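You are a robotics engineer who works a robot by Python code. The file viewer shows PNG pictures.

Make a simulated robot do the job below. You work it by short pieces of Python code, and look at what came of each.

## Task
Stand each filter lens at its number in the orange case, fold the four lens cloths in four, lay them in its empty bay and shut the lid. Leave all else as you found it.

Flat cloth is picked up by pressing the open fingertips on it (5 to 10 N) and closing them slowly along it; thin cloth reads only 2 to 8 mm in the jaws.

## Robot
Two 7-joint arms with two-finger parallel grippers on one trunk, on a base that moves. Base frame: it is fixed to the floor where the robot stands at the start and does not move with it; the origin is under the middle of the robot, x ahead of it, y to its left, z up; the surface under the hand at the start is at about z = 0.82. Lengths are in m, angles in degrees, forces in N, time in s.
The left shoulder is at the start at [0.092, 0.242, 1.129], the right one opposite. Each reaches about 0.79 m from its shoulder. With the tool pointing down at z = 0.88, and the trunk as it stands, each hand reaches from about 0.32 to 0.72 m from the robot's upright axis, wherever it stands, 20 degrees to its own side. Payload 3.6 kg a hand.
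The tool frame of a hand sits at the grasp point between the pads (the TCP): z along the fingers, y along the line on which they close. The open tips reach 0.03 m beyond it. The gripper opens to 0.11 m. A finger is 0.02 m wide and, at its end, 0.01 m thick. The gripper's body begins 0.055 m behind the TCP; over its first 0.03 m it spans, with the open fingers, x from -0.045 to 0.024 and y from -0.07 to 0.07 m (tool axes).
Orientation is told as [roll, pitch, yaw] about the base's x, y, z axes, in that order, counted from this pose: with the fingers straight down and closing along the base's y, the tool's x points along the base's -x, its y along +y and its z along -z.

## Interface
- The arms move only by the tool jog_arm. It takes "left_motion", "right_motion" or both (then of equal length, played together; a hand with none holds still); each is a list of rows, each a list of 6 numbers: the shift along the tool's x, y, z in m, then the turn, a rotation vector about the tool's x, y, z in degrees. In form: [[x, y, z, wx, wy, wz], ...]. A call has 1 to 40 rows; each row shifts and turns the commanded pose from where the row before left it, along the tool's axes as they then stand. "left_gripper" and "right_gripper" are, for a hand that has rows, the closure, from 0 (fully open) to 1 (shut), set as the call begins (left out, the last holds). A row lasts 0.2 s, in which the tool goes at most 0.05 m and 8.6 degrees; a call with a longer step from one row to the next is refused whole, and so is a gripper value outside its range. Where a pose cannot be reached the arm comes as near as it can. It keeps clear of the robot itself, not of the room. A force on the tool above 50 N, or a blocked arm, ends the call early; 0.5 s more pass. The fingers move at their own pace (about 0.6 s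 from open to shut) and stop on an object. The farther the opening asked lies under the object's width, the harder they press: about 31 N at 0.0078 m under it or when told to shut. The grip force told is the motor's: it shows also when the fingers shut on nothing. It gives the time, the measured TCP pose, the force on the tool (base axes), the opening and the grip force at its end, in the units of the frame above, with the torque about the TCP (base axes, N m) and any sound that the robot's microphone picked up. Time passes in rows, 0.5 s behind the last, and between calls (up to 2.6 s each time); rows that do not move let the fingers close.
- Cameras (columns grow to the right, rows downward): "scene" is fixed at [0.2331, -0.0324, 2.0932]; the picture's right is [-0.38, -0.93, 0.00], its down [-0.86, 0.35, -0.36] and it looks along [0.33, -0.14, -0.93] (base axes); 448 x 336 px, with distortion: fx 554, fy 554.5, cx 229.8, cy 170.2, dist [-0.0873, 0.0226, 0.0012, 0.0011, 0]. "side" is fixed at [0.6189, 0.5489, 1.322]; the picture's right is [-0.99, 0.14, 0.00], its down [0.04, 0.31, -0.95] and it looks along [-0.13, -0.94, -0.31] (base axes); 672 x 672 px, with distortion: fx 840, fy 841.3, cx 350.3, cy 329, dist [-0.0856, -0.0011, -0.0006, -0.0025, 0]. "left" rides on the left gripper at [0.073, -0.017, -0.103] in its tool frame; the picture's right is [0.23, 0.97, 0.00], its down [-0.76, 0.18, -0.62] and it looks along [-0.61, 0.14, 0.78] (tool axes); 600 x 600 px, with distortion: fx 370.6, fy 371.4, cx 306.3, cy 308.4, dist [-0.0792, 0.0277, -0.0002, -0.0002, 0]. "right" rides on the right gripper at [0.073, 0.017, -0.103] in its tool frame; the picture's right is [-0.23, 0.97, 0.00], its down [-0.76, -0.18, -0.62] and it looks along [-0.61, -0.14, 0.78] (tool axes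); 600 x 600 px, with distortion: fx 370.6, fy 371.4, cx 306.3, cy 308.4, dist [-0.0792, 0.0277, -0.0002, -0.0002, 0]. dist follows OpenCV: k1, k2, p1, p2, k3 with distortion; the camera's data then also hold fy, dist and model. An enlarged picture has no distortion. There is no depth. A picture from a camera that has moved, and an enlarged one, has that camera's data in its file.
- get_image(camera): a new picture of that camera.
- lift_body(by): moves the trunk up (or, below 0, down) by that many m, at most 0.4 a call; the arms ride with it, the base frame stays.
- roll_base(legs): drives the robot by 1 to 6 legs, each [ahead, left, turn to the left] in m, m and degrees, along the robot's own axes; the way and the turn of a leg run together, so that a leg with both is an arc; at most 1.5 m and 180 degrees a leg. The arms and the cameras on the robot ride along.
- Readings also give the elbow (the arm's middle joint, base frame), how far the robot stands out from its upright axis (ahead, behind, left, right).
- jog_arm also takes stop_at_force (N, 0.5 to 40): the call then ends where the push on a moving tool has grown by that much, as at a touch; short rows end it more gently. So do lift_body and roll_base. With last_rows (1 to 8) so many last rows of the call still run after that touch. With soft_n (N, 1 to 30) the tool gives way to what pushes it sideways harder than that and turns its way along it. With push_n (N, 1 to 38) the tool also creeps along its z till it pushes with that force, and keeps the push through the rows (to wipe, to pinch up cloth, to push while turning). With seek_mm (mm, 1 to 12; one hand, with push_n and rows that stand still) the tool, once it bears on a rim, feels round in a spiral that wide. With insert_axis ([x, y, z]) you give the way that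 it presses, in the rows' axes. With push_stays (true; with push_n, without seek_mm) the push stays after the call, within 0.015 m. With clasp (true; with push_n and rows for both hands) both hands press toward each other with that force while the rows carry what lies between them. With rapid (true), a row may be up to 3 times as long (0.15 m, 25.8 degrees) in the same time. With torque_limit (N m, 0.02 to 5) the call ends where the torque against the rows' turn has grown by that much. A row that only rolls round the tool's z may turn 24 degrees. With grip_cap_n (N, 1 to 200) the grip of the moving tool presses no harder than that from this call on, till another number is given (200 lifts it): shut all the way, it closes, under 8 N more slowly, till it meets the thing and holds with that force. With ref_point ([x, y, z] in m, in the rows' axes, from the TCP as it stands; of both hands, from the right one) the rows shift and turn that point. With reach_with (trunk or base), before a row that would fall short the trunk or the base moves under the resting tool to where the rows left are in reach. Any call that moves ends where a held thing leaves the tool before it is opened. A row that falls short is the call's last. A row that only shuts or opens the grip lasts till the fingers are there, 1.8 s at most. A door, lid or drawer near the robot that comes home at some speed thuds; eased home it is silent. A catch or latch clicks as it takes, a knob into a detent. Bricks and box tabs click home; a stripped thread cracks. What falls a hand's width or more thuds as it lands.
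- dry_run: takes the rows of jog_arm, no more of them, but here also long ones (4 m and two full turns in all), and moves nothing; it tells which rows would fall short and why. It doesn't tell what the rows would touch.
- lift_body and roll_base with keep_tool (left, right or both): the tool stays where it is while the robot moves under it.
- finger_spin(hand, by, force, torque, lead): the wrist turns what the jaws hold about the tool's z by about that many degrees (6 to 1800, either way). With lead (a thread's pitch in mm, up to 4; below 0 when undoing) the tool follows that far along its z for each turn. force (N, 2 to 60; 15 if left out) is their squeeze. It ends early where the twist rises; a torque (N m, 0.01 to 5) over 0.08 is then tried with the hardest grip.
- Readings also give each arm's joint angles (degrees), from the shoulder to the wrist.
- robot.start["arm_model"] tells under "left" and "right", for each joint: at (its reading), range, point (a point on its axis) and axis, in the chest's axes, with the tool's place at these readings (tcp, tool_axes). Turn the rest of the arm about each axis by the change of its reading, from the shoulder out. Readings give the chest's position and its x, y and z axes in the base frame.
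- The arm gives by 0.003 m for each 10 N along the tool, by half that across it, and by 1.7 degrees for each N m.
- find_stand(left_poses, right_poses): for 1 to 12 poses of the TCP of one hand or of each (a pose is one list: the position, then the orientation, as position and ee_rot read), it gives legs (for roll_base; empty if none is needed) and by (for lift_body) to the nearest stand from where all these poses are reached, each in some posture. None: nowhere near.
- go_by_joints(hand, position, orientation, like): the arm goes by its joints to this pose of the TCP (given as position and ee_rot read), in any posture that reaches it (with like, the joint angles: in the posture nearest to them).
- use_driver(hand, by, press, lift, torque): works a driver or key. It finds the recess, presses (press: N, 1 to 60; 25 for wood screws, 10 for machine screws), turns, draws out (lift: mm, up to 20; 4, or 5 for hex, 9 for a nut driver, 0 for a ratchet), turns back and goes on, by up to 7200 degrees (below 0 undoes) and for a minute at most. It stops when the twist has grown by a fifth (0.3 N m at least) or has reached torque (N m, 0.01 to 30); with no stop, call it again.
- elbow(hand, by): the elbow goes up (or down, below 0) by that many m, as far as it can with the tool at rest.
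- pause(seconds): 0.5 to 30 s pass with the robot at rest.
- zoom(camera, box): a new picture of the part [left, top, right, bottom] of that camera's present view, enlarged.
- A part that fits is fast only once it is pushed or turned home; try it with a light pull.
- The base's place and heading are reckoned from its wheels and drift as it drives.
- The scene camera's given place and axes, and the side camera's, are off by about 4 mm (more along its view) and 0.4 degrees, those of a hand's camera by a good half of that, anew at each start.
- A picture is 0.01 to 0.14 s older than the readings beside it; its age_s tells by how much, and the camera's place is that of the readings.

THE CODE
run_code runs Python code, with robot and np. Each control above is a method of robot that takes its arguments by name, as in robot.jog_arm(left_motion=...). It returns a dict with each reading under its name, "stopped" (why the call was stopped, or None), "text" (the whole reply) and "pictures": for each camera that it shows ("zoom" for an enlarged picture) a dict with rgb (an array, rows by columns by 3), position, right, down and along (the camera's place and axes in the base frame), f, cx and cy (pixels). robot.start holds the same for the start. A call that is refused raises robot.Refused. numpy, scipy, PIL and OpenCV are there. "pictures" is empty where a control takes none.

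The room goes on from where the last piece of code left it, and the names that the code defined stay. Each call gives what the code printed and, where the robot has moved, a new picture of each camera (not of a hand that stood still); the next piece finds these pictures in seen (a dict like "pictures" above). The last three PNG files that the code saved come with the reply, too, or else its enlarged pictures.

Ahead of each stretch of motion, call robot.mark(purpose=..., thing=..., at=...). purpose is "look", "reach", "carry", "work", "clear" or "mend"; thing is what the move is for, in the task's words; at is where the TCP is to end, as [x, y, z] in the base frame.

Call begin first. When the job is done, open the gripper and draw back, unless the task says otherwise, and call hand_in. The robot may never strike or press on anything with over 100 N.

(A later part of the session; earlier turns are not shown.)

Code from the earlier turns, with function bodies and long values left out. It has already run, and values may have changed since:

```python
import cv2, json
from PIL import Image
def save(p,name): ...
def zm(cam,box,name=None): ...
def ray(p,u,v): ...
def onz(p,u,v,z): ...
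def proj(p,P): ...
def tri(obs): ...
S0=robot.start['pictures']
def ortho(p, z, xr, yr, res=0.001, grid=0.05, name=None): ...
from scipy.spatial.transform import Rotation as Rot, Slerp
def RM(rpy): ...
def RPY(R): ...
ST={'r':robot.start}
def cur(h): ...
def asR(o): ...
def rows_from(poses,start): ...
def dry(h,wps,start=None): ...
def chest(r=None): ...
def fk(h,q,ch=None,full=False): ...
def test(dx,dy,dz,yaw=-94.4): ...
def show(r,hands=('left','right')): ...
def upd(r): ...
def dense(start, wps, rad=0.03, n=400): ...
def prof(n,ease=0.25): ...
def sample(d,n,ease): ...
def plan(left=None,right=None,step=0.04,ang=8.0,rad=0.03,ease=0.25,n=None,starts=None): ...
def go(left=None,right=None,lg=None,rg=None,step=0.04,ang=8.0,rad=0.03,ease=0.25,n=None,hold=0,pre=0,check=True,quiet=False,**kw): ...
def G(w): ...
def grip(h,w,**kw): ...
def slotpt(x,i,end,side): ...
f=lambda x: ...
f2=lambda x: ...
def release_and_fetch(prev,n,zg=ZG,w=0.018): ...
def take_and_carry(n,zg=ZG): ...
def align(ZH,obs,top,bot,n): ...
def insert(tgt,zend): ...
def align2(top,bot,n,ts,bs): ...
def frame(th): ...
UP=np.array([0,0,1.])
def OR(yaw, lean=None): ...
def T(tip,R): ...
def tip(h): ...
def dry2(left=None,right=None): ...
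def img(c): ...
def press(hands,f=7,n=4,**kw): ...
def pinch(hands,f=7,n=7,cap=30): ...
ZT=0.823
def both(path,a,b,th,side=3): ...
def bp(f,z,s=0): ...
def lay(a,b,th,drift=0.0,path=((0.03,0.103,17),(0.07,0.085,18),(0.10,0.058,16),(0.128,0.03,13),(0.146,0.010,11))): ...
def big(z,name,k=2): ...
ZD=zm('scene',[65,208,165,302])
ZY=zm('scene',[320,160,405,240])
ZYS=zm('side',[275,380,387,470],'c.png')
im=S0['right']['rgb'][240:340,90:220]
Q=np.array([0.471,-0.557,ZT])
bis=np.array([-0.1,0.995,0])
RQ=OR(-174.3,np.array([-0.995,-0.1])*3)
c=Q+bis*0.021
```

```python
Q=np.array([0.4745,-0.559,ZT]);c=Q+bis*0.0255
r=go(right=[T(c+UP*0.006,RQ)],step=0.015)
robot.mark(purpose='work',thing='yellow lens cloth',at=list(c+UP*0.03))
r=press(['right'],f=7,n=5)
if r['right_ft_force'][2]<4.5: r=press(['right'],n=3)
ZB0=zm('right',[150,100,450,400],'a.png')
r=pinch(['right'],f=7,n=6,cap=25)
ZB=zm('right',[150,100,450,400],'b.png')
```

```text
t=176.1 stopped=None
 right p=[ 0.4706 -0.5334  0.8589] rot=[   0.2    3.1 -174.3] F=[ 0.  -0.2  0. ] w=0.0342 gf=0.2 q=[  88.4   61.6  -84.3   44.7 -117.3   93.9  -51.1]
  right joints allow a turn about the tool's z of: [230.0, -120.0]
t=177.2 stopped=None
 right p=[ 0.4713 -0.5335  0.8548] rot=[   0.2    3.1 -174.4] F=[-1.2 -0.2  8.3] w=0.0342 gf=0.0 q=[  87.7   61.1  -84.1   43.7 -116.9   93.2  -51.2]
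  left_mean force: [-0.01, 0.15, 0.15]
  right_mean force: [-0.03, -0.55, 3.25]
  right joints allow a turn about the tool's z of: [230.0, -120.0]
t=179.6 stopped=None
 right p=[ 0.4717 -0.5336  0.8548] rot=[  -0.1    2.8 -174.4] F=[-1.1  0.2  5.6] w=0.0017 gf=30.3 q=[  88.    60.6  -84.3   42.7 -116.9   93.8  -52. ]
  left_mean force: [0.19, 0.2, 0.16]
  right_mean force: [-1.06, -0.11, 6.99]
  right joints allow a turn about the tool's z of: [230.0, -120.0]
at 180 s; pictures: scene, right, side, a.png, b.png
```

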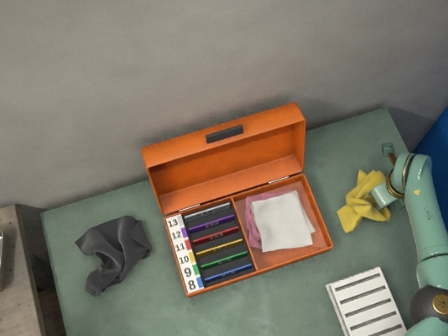

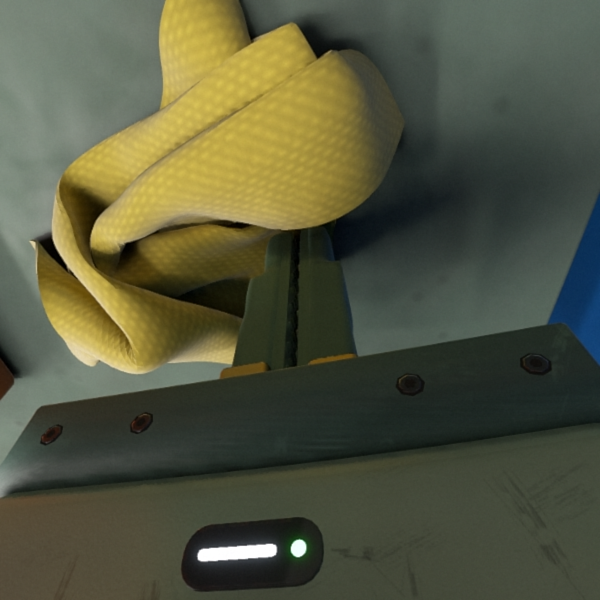

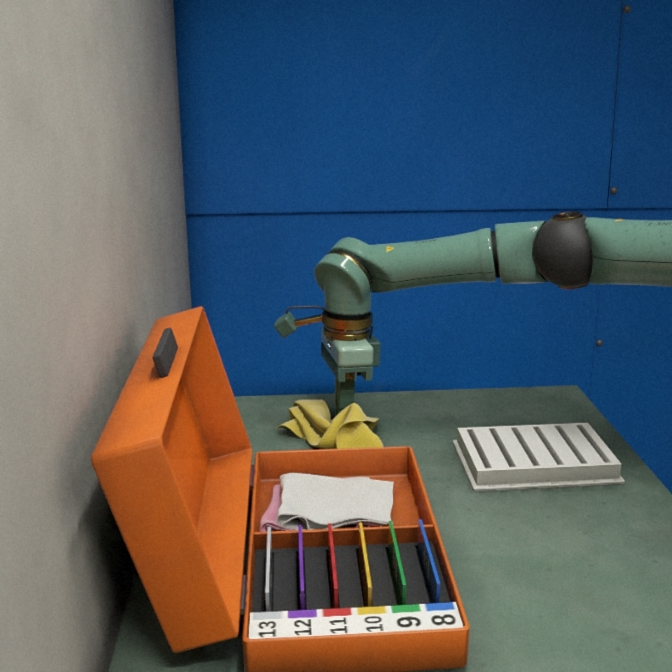

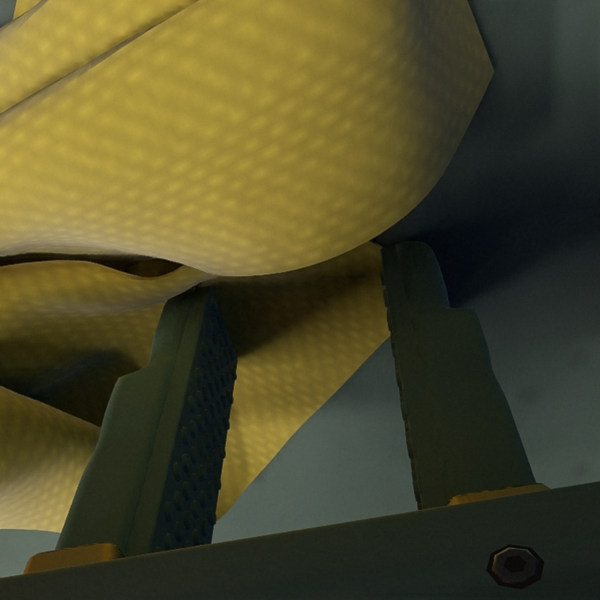

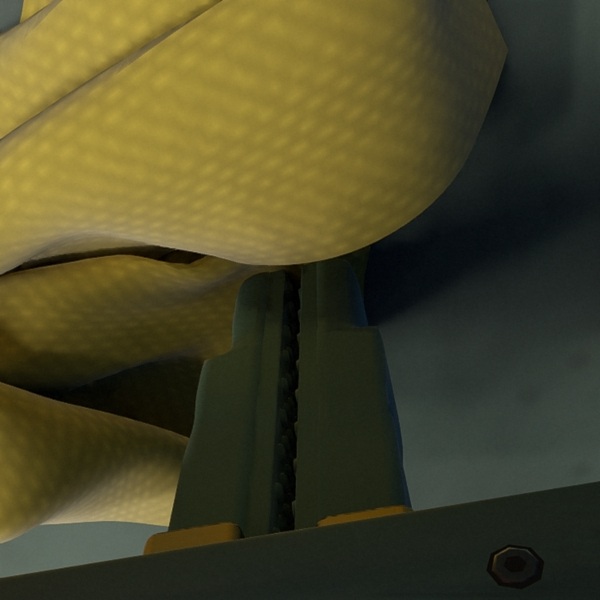

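```python
q0=tip('right')
robot.mark(purpose='carry',thing='yellow lens cloth',at=[0.38,-0.12,1.2])
r=go(right=[T(q0+np.array([-0.015,0.0,0.06]),RQ),T(q0+np.array([-0.015,0.025,0.14]),OR(-174.3,[-8,0]))],step=0.025)
ZS=zm('side',[250,280,450,480],'c.png')
```

```text
t=181.6 stopped=None
 right p=[ 0.4522 -0.5083  0.9914] rot=[   1.     8.  -173.8] F=[-0.1 -0.3 -0.1] w=0.0017 gf=30.4 q=[ 104.7   73.2  -84.1   67.8 -127.6  110.2  -47.1]
  right joints allow a turn about the tool's z of: [230.0, -130.0]
at 182 s; pictures: scene, right, side, c.png
```

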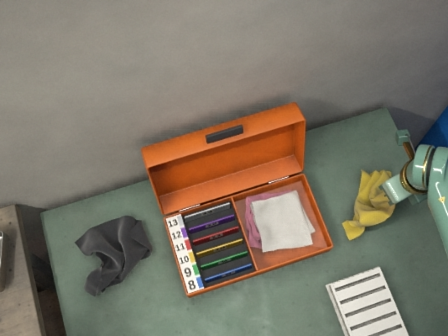

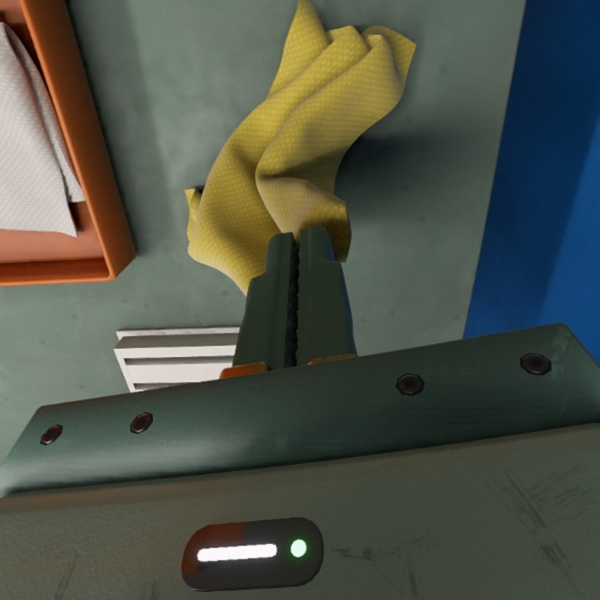

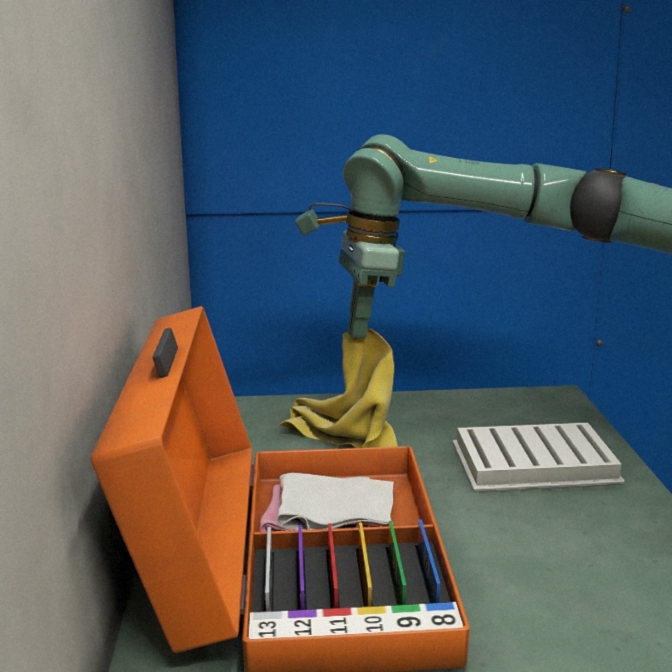

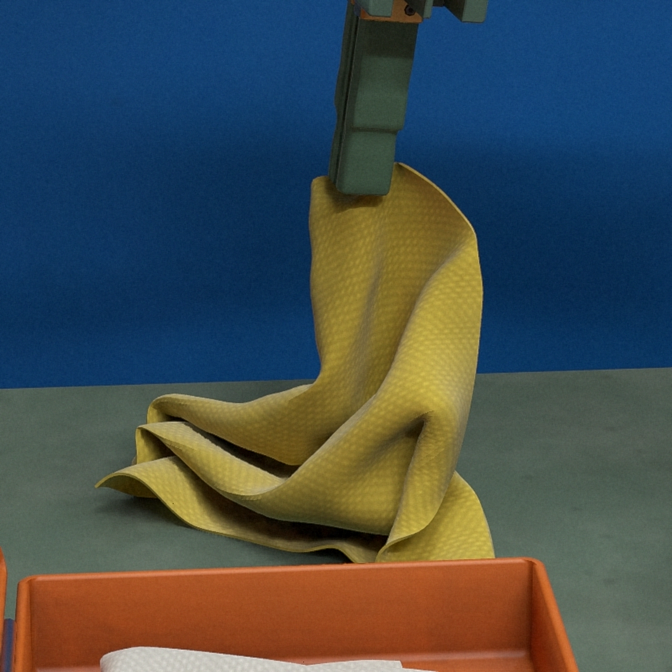

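```python
r=go(right=[T([0.445,-0.48,1.21],OR(-174,[-18,0])),T([0.40,-0.36,1.22],OR(-174,[-20,-10])),T([0.37,-0.14,1.20],OR(-174,[-12,-22]))],step=0.03,rad=0.05,hold=3)
ZS=zm('side',[380,130,672,560],'c.png')
```

```text
t=187.1 stopped=None
 right p=[ 0.3645 -0.1514  1.2276] rot=[ -21.1   14.1 -176.9] F=[ 0.4 -0.2  0.2] w=0.0017 gf=30.5 q=[ 121.5   55.8  -60.6  106.2 -109.3  130.1   10.6]
  left_mean force: [-0.01, 0.46, 0.31]
  right_mean force: [0.26, -0.22, -0.07]
  right joints allow a turn about the tool's z of: [180.0, -180.0]
at 187 s; pictures: scene, right, side, c.png
```

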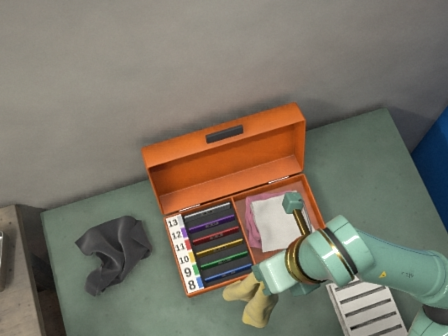

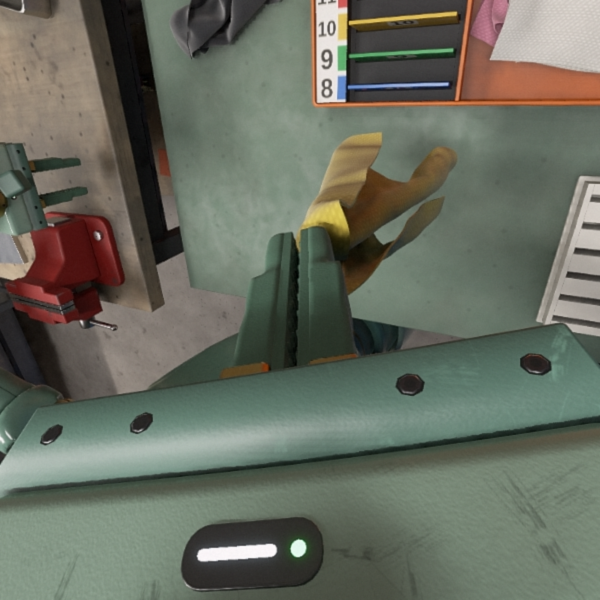

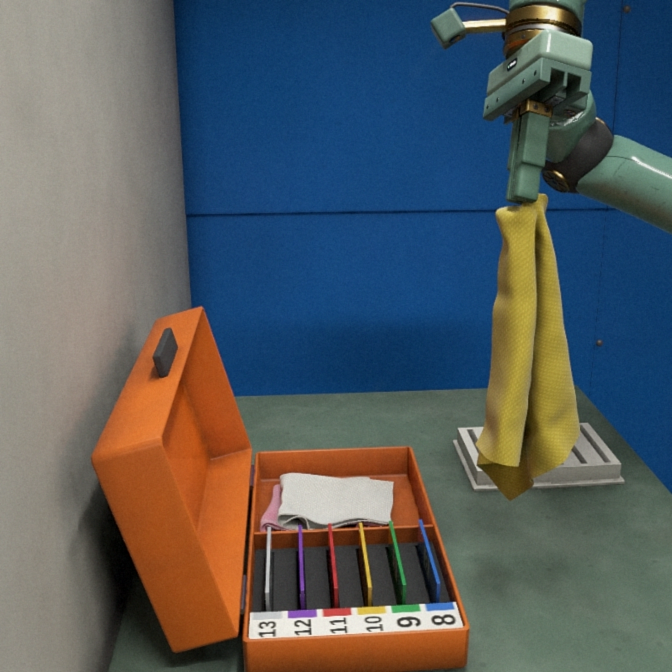

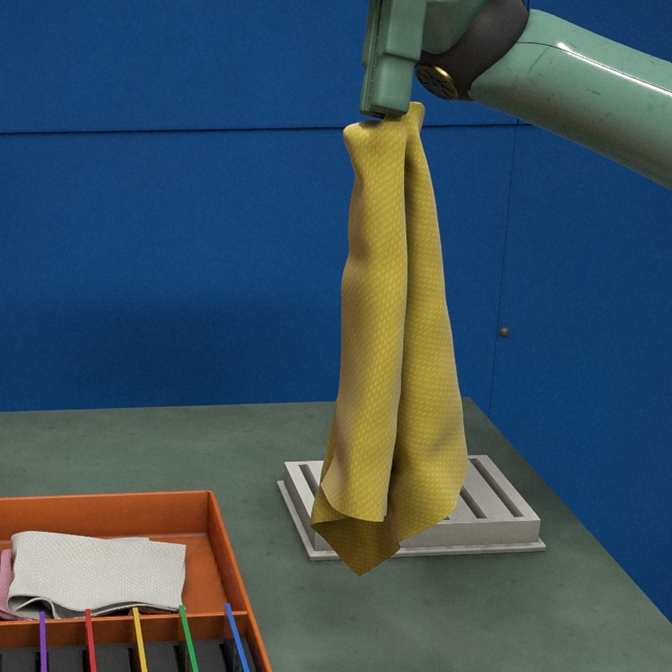

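```python
ZS=zm('side',[450,380,610,540],'c.png')
ZA=zm('scene',[205,262,305,336]);big(ZA,'a.png')
ZB=zm('right',[280,110,480,310],'b.png')
```

```text
at 191 s; pictures: c.png, a.png, b.png
```

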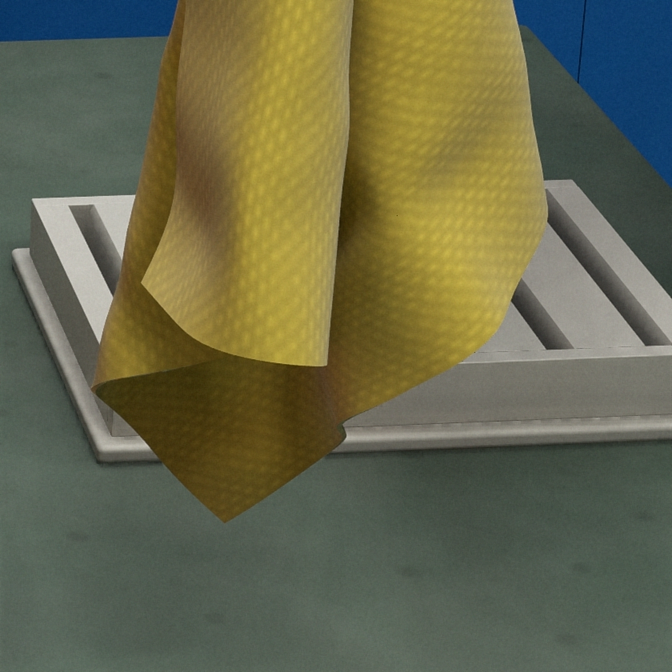

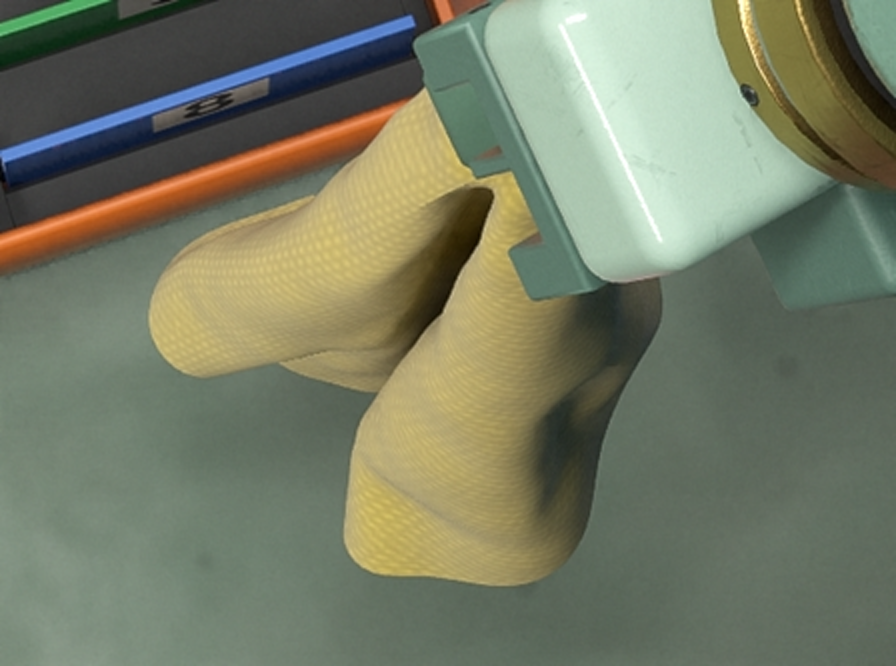

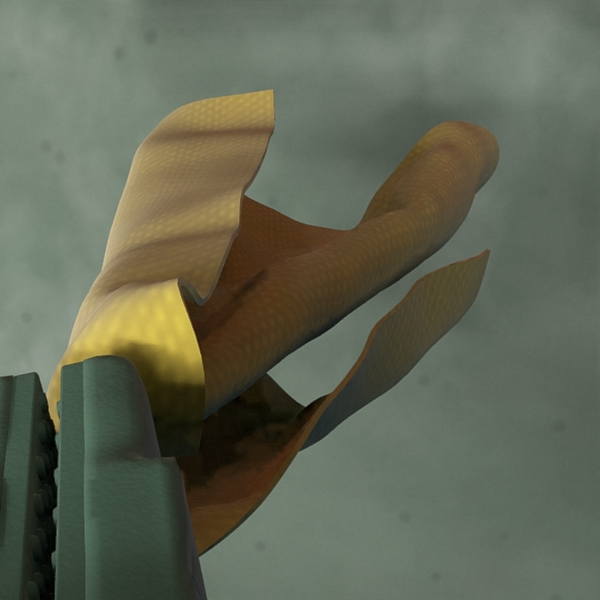

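```python
print('S',tri([(ZB,273,91),(ZS,142,283)]),'bottom',tri([(ZB,268,375),(ZS,226,521)]),'lobe',tri([(ZB,140,150),(ZS,250,357)]))
ZV=zm('right',[0,130,220,350],'a.png')
HL=img('left');save(HL,'b.png')
print(ST['r']['left_elbow'],ST['r']['left_position'])
ZS2=zm('side',[450,380,610,540],'c.png')
```

```text
S (array([ 0.402 , -0.114 ,  0.9842]), [0.0008, 0.0008]) bottom (array([ 0.3419, -0.1083,  0.9347]), [0.0386, 0.0386]) lobe (array([ 0.3897, -0.0722,  0.9867]), [0.0008, 0.0008])
[0.196, 0.5819, 1.1639] [0.3807, 0.3601, 0.9603]
at 195 s; pictures: a.png, b.png, c.png
```

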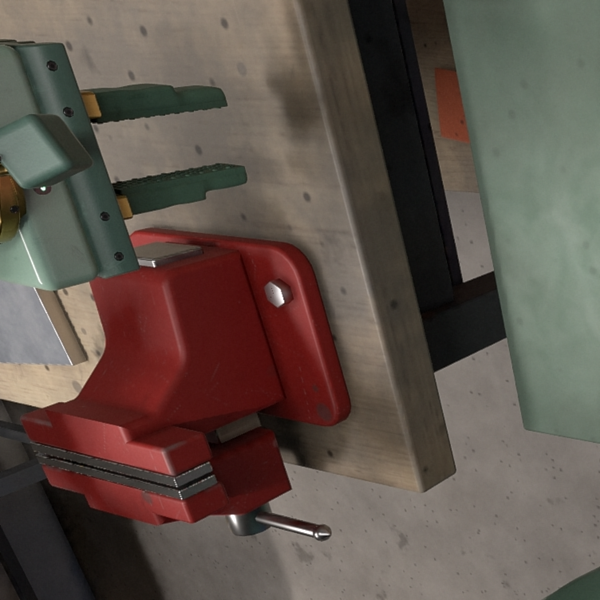

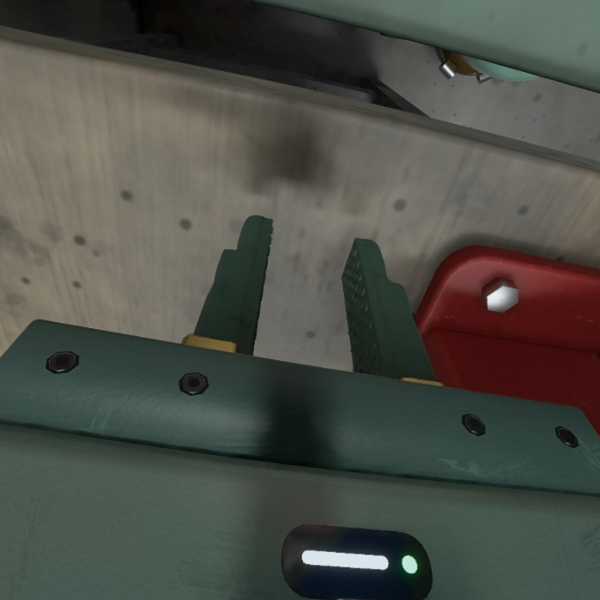

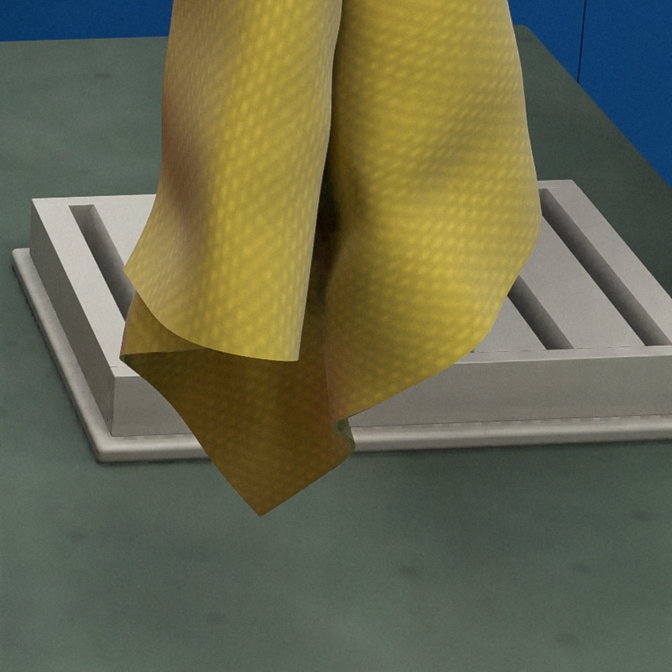

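```python
B=tri([(ZV,277,294),(HL,500,295)]);print('bolt',B)
zb=B[0][2]-0.018
print('plate corners',onz(ZV,300,245,zb+0.012),onz(ZV,345,420,zb+0.012),'bench corner',onz(ZV,420,490,zb),onz(ZV,305,10,zb))
for z in [0.98,1.0,1.02,1.04,1.06]:
    print(z,onz(ZV,182,488,z),onz(ZV,35,457,z),onz(ZV,153,262,z))
print('jaw edge low',onz(ZV,285,400,zb+0.012))
```

```text
bolt (array([0.2829, 0.3784, 0.9202]), [0.0005, 0.0005])
plate corners [0.3141 0.3488 0.9142] [0.1925 0.3616 0.9142] bench corner [0.1362 0.3244 0.9022] [0.4433 0.298  0.9022]
0.98 [0.1603 0.4601 0.98  ] [0.1665 0.6286 0.98  ] [0.3192 0.392  0.98  ]
1.0 [0.1748 0.4225 1.    ] [0.1807 0.5815 1.    ] [0.3247 0.3583 1.    ]
1.02 [0.1893 0.385  1.02  ] [0.1948 0.5344 1.02  ] [0.3301 0.3247 1.02  ]
1.04 [0.2038 0.3474 1.04  ] [0.209  0.4873 1.04  ] [0.3356 0.291  1.04  ]
1.06 [0.2183 0.3099 1.06  ] [0.2231 0.4402 1.06  ] [0.3411 0.2573 1.06  ]
jaw edge low [0.2033 0.4166 0.9142]
at 195 s; pictures: none, as the robot has not moved
```

```python
def az(a): return np.array([np.cos(np.radians(a)),np.sin(np.radians(a)),0])
def SIDE(a,l): return OR(a,az(a)[:2]*l)
Sx=np.array([0.35,-0.067,1.0])
robot.mark(purpose='reach',thing='yellow lens cloth',at=list(Sx))
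r=go(left=[T([0.385,0.29,0.99],SIDE(80,8)),T([0.40,0.16,1.04],SIDE(72,40)),T(Sx+az(65)*0.13+UP*0.047,SIDE(65,70))],
     right=[T([0.38,-0.10,1.21],OR(-100,[-8,-17])),T([0.39,-0.06,1.22],OR(-27,[-5,-12]))],ang=5.5,step=0.025,lg=G(0.03),hold=2)
print(r['left_elbow'],r['right_elbow'])
```

```text
t=202.4 stopped=None
 left p=[0.4168 0.0763 1.0572] rot=[ 0.  69.5 65.3] F=[ 0.4  0.1 -0.3] w=0.0316 gf=0.0 q=[ 86.8  29.3 -68.7  87.9 -65.5  80.5 -88.6]
 right p=[ 0.3875 -0.0659  1.2497] rot=[ 13.2   1.  -26.9] F=[ 0.3 -0.6 -0.6] w=0.0017 gf=30.3 q=[ 138.5   36.1  -82.9   90.6 -103.   129.6 -135.1]
  left_mean force: [0.45, 0.11, -0.11]
  right_mean force: [0.19, -0.59, -0.32]
  left joints allow a turn about the tool's z of: [80.0, -310.0]
  right joints allow a turn about the tool's z of: [320.0, -30.0]
[0.304, 0.4508, 1.0659] [0.2401, -0.3219, 1.293]
at 203 s; pictures: scene, right, left, side
```

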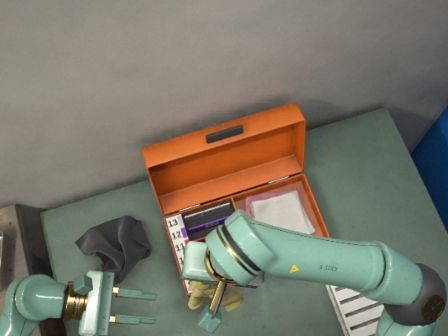

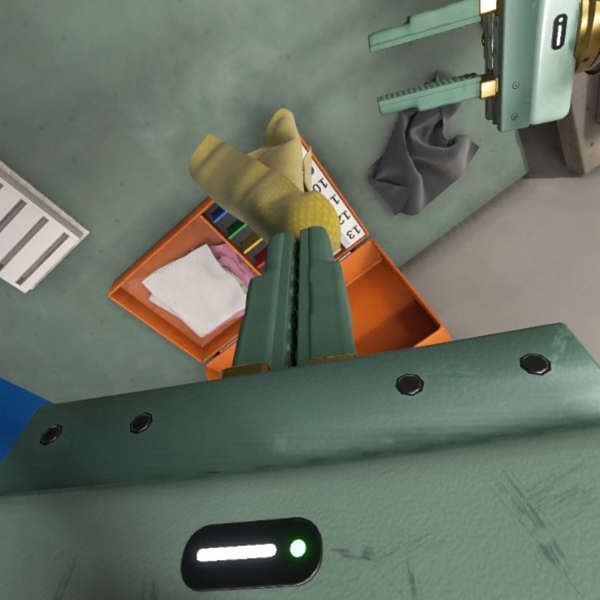

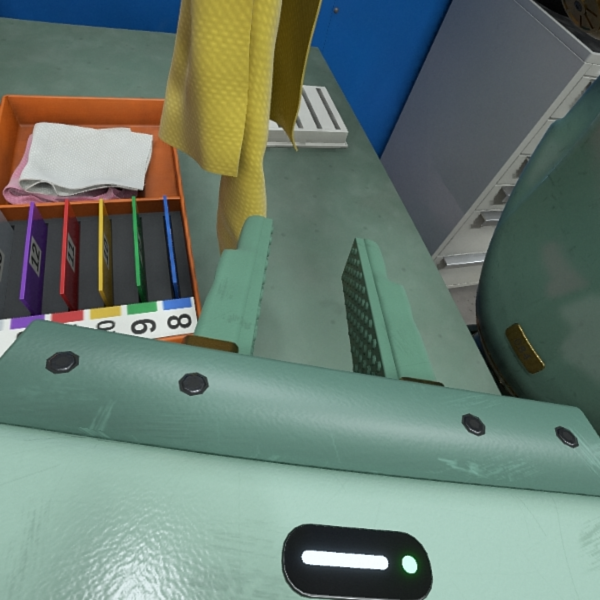

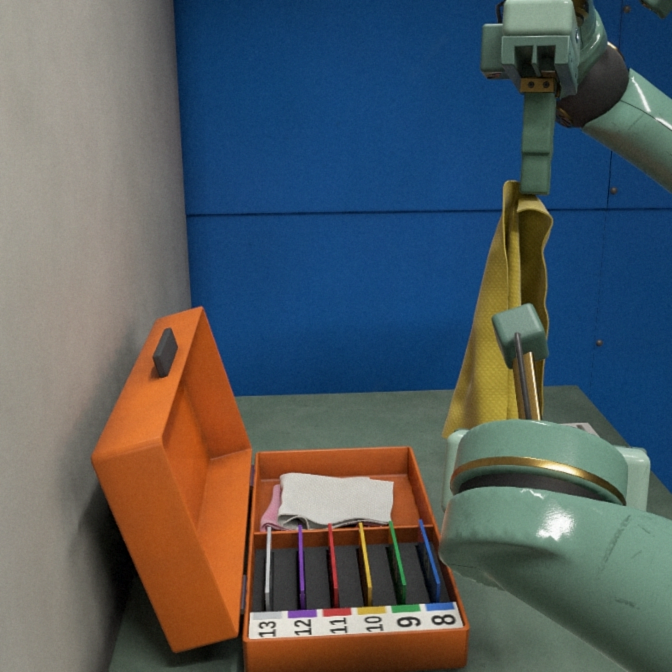

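```python
r=upd(robot.pause(seconds=3))
ZL=zm('left',[140,0,400,260],'a.png')
ZB=zm('right',[160,80,360,280],'b.png')
ZA=zm('scene',[170,266,270,336]);big(ZA,'c.png')
```

```text
at 208 s; pictures: scene, side, a.png, b.png, c.png
```

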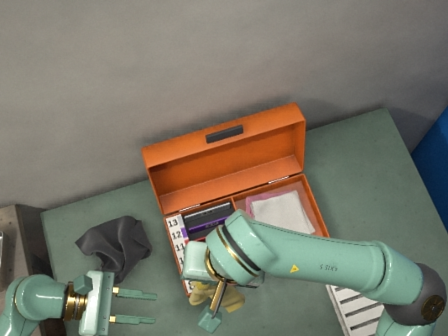

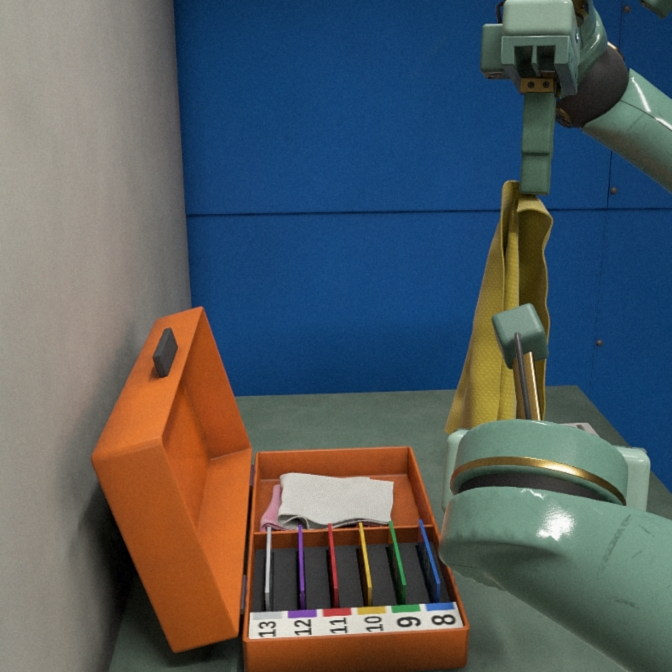

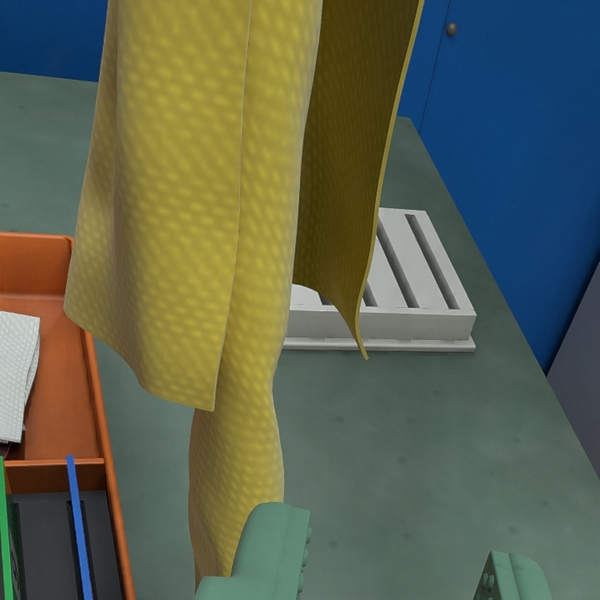

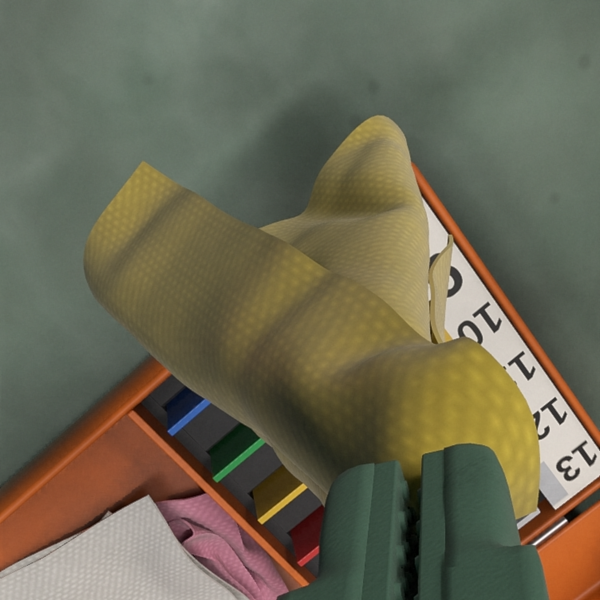

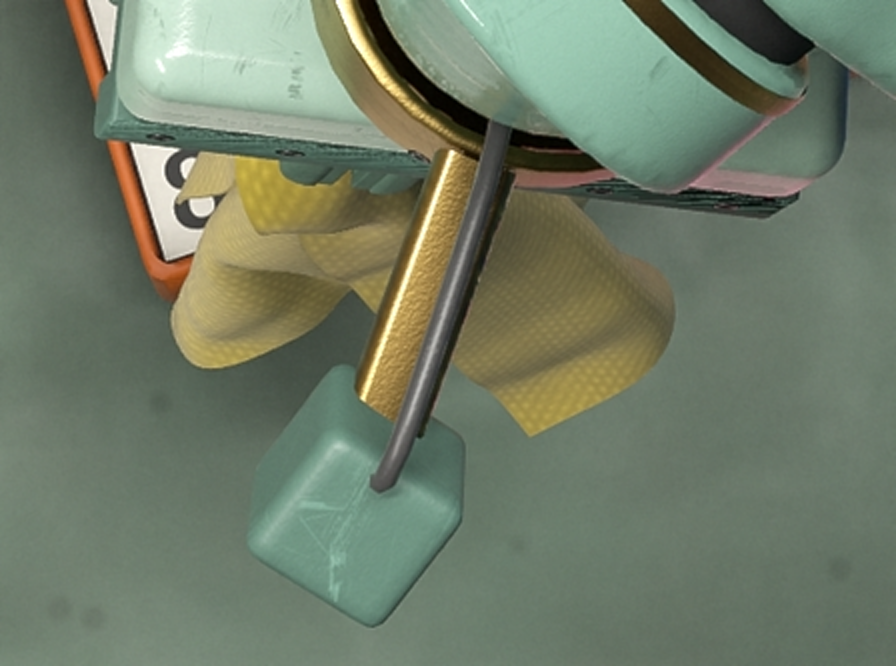

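```python
S=tri([(ZL,367,359),(ZB,143,162)]);print('S',S,tri([(ZL,367,359),(ZA,265,218)]))
print('P',tri([(ZL,213,410),(ZB,450,236)]))
print('bottom edge',tri([(ZL,320,293),(ZB,88,243)]),tri([(ZL,340,313),(ZB,108,203)]))
print('lobe',tri([(ZL,277,440),(ZB,372,117)]))
for uvL,uvB in [((378,215),(200,197)),((395,120),(255,228))]:
    print('edge',tri([(ZL,*uvL),(ZB,*uvB)]))
print(tip('left'),tip('right'))
```

```text
S (array([ 0.353 , -0.0808,  0.9911]), [0.0023, 0.0023]) (array([ 0.3508, -0.0792,  0.9909]), [0.0003, 0.0003])
P (array([ 0.4216, -0.026 ,  1.0241]), [0.0041, 0.0041])
bottom edge (array([ 0.3582, -0.111 ,  0.9933]), [0.0003, 0.0003]) (array([ 0.3551, -0.0979,  0.9948]), [0.0001, 0.0001])
lobe (array([ 0.3944, -0.0256,  1.007 ]), [0.0054, 0.0054])
edge (array([ 0.3639, -0.0707,  1.0445]), [0.0016, 0.0016])
edge (array([ 0.3714, -0.0621,  1.0728]), [0.0041, 0.0041])
[0.4051 0.0508 1.0466] [ 0.3902 -0.0598  1.2204]
at 208 s; pictures: none, as the robot has not moved
```

```python
RS=SIDE(100,72)
RS=Rot.from_rotvec(RS[:,2]*np.radians(0)).as_matrix()@RS
gt=np.array([0.3565,-0.102,1.002])
r=go(left=[T([0.35,0.005,1.036],SIDE(92,72)),T(gt-RS[:,2]*0.045,RS)],lg=G(0.024),step=0.02,ang=5,hold=1)
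print(r['left_elbow'])
ZL=zm('left',[190,110,430,350],'a.png')
ZB=zm('right',[160,80,360,280],'b.png')
ZA=zm('scene',[170,266,270,336]);big(ZA,'c.png')
```

```text
t=209.5 stopped=stopped in row 4 (left hand): the arm was blocked (forearm on something outside); the commanded pose is now the measured one
 left p=[0.4024 0.0654 1.0545] rot=[-0.8 70.1 70.1] F=[ 0.4  0.1 -0.2] w=0.0238 gf=0.0 q=[ 84.3  31.9 -67.7  96.6 -66.6  69.3 -78.1]
  left joints allow a turn about the tool's z of: [90.0, -310.0]
  the left forearm leant on something, up to 16 N: 
  stops so far: 1
  stopped in row 4 (left hand): the arm was blocked (forearm on something outside); the commanded pose is now the measured one
[0.295, 0.464, 1.056]
at 210 s; pictures: scene, left, side, a.png, b.png, c.png
```

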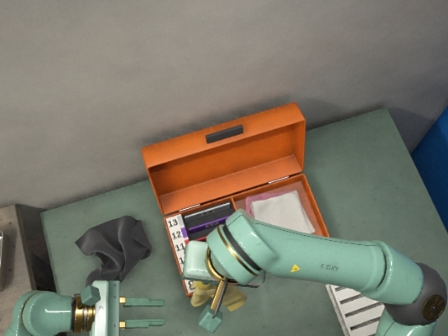

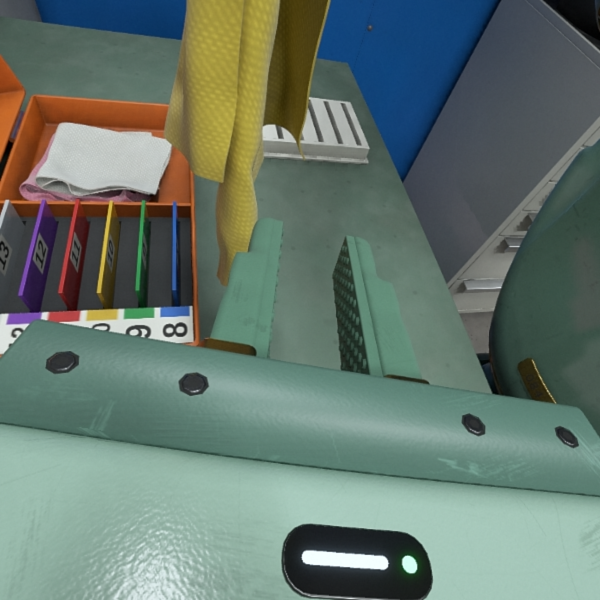

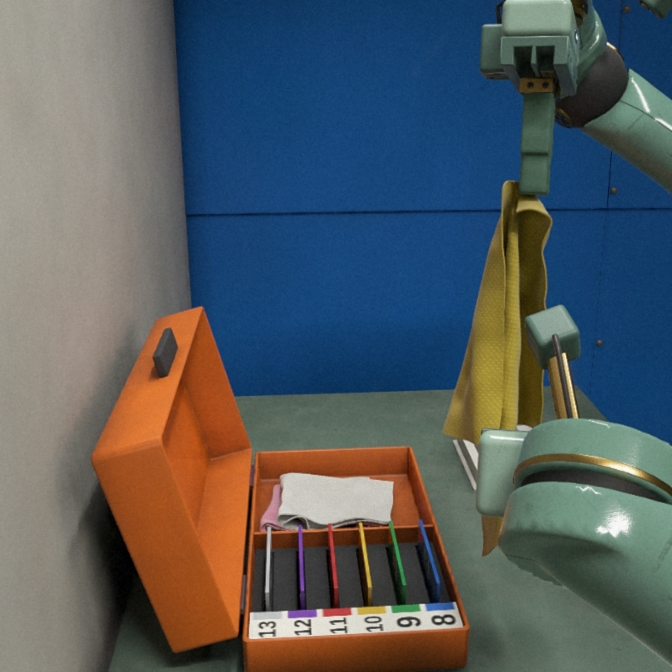

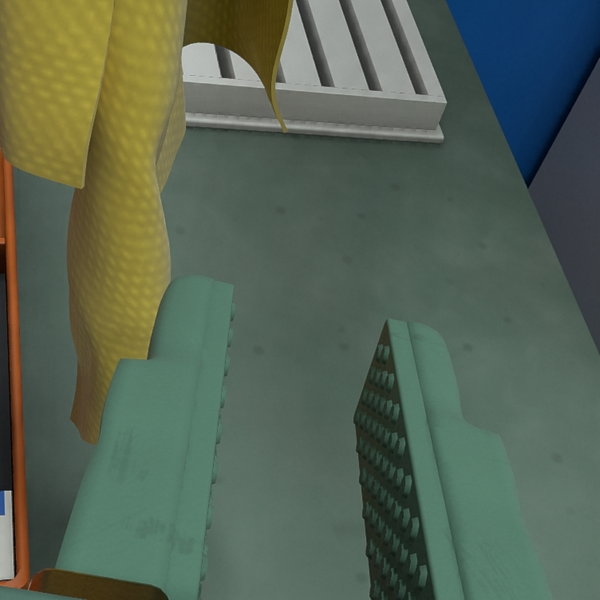

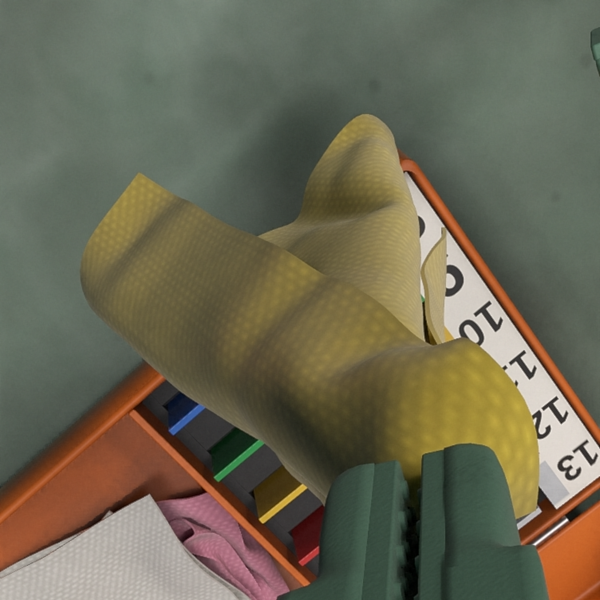

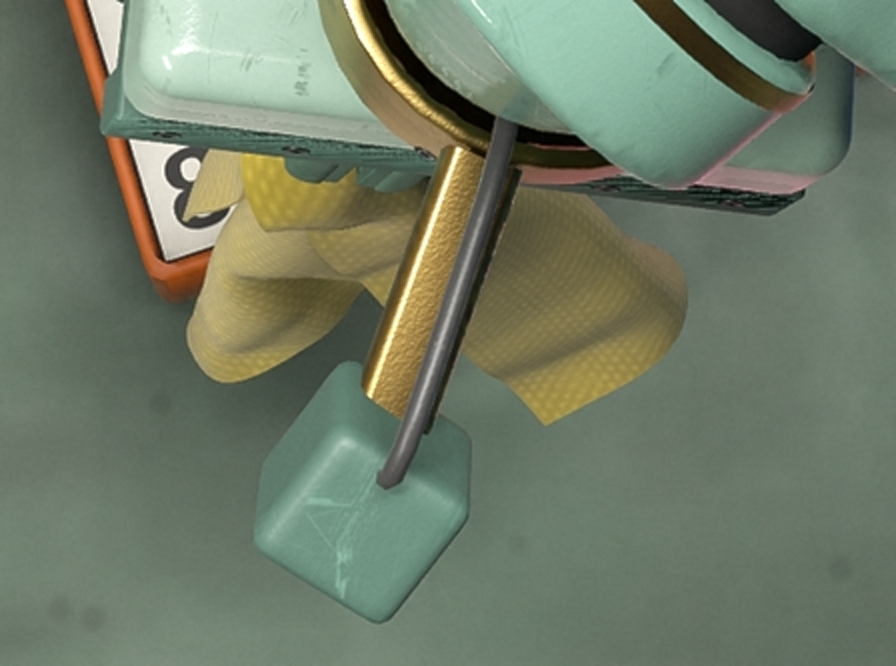

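```python
robot.mark(purpose='mend',thing='yellow lens cloth',at=list(cur('left')[0]))
r=upd(robot.elbow(hand='left',by=0.13));show(r,['left']);print(r['left_elbow'])
```

```text
t=211.2 stopped=None
 left p=[0.4032 0.0663 1.0544] rot=[-0.6 70.3 70.2] F=[ 0.5 -0.1  0. ] w=0.0238 gf=0.0 q=[ 114.    32.7 -108.6   96.3  -20.4   54.5 -103.8]
  the left forearm leant on something, up to 6 N: 
  stops so far: 1
[0.2979, 0.4672, 1.1789]
at 211 s; pictures: scene, side
```

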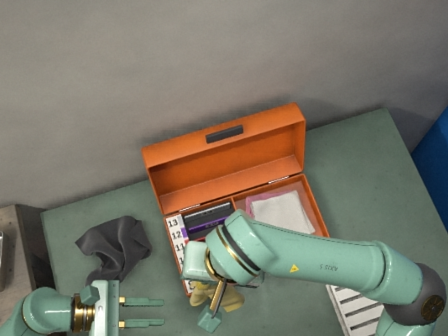

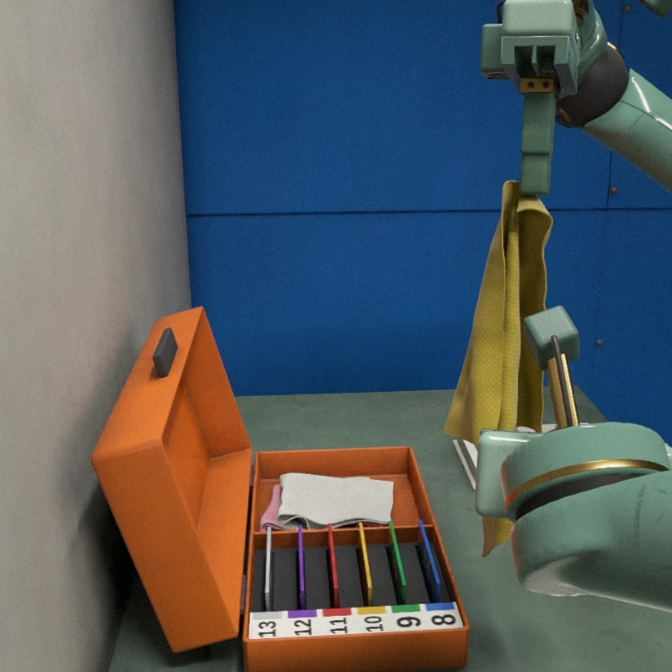

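```python
robot.mark(purpose='reach',thing='yellow lens cloth',at=list(gt))
r=go(left=[T([0.35,0.005,1.036],SIDE(90,70)),T(gt-RS[:,2]*0.045,RS)],step=0.015,ang=4,hold=1)
print(r['left_elbow'])
ZL=zm('left',[190,110,430,350],'a.png')
ZB=zm('right',[160,80,360,280],'b.png')
ZA=zm('scene',[170,266,270,336]);big(ZA,'c.png')
```

```text
t=215.1 stopped=None
 left p=[ 0.3435 -0.032   1.025 ] rot=[-1.2 72.1 98.9] F=[ 0.3  0.1 -0.3] w=0.0238 gf=0.0 q=[ 114.4   22.6 -112.   122.9    0.   -19.8  -73.5]
  left joints allow a turn about the tool's z of: [190.0, -340.0]
  stops so far: 1
[0.3179, 0.4169, 1.184]
at 215 s; pictures: scene, left, side, a.png, b.png, c.png
```

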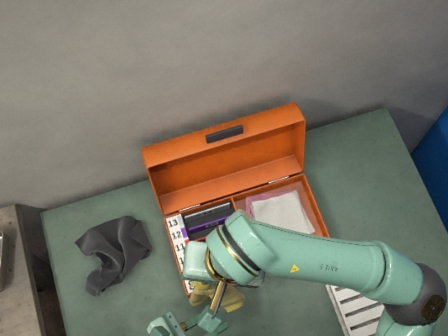

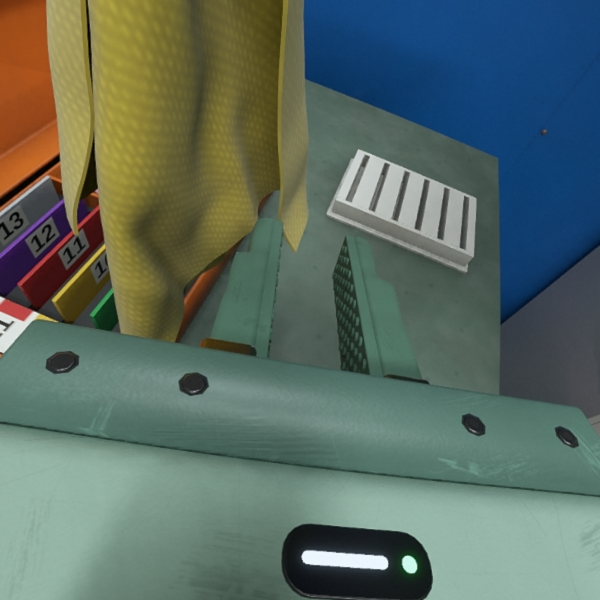

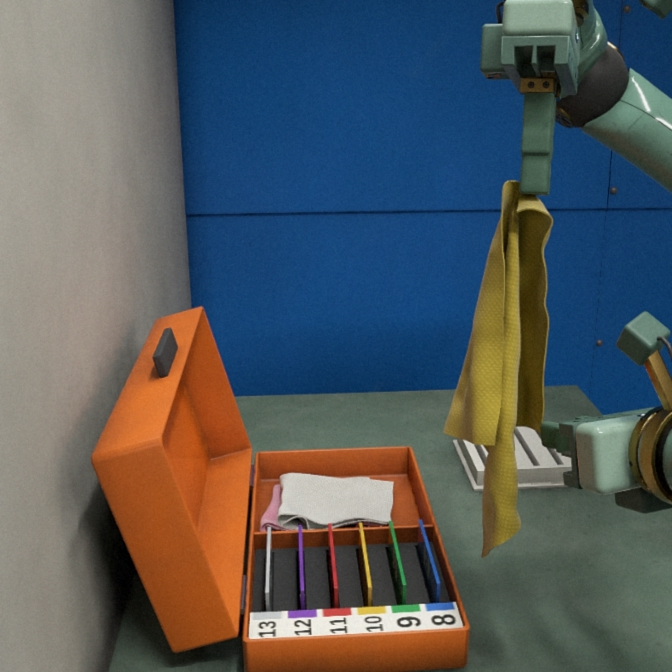

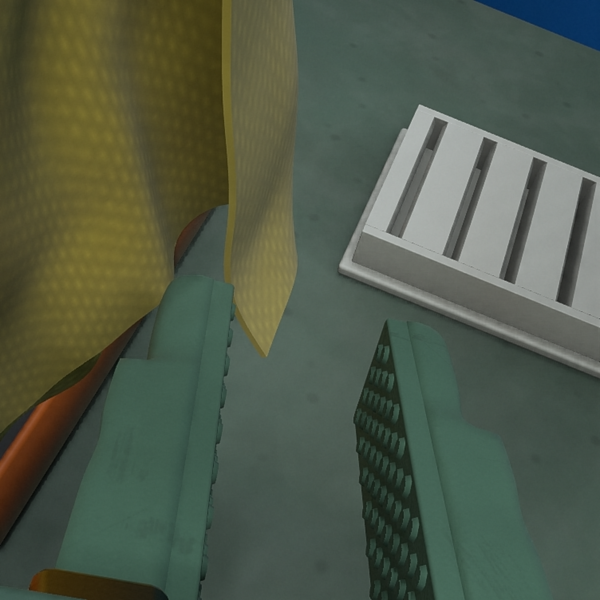

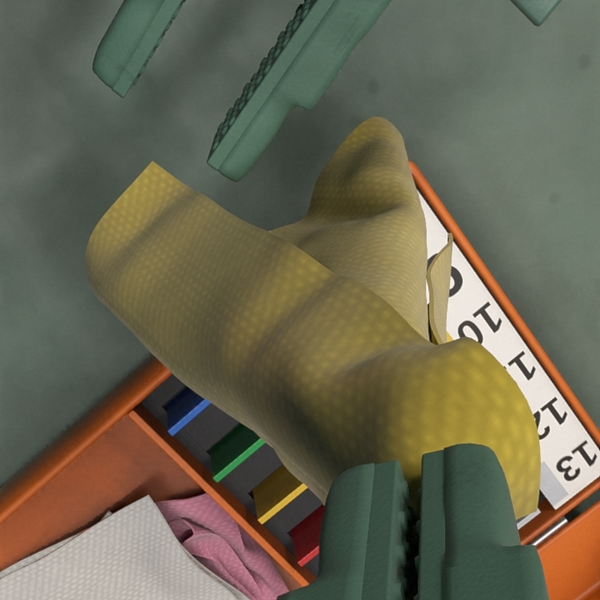

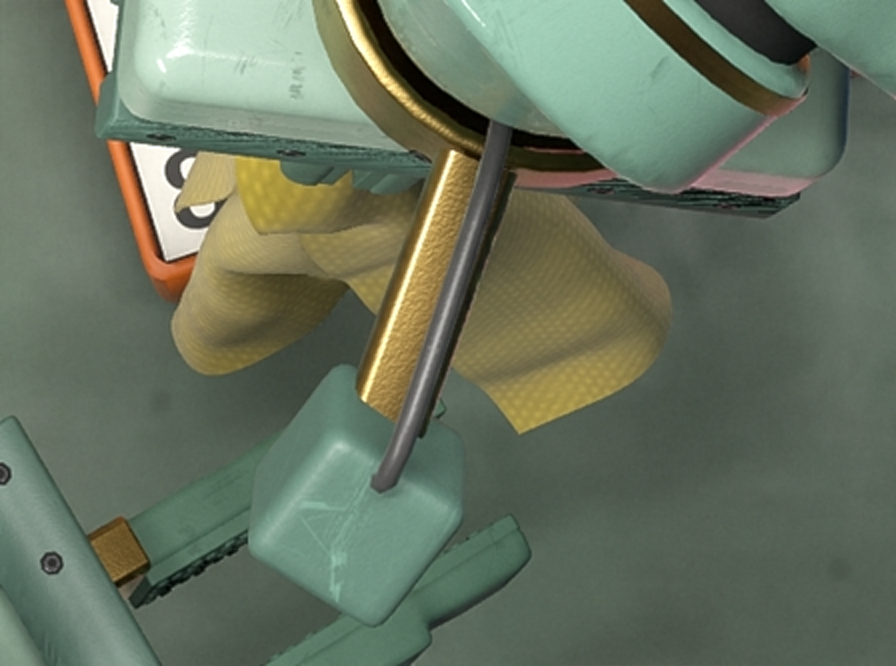

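```python
p,R=cur('left')
for o in [[(ZL,266,356),(ZB,153,162)],[(ZL,266,356),(ZA,260,216.5)]]:
    S=tri(o);print(S,R.T@(S[0]-p))
S2=tri([(ZL,297,268),(ZB,90,245)]);print(S2,R.T@(S2[0]-p))
print('left tip as seen',tri([(ZL,233,285),(ZB,208,162)]),p+R@np.array([0.01,-0.013,0.03]))
o,d=ray(ZL,227,270)
for z in [1.01,1.02,1.03]: print(R.T@(onz(ZL,227,275,z)-p))
```

```text
(array([ 0.3551, -0.0796,  0.9939]), [0.0016, 0.0016]) [-0.0146 -0.0029  0.0561]
(array([ 0.3524, -0.0771,  0.9962]), [0.001, 0.001]) [-0.0133 -0.0007  0.0526]
(array([ 0.3568, -0.1117,  0.9899]), [0.0029, 0.0029]) [-0.0085  0.001   0.0877]
left tip as seen (array([ 0.3625, -0.0656,  1.0223]), [0.0014, 0.0014]) [ 0.3618 -0.0609  1.0254]
[ 0.0014 -0.0122  0.0535]
[ 0.0076 -0.0126  0.0401]
[ 0.0138 -0.013   0.0268]
at 215 s; pictures: none, as the robot has not moved
```

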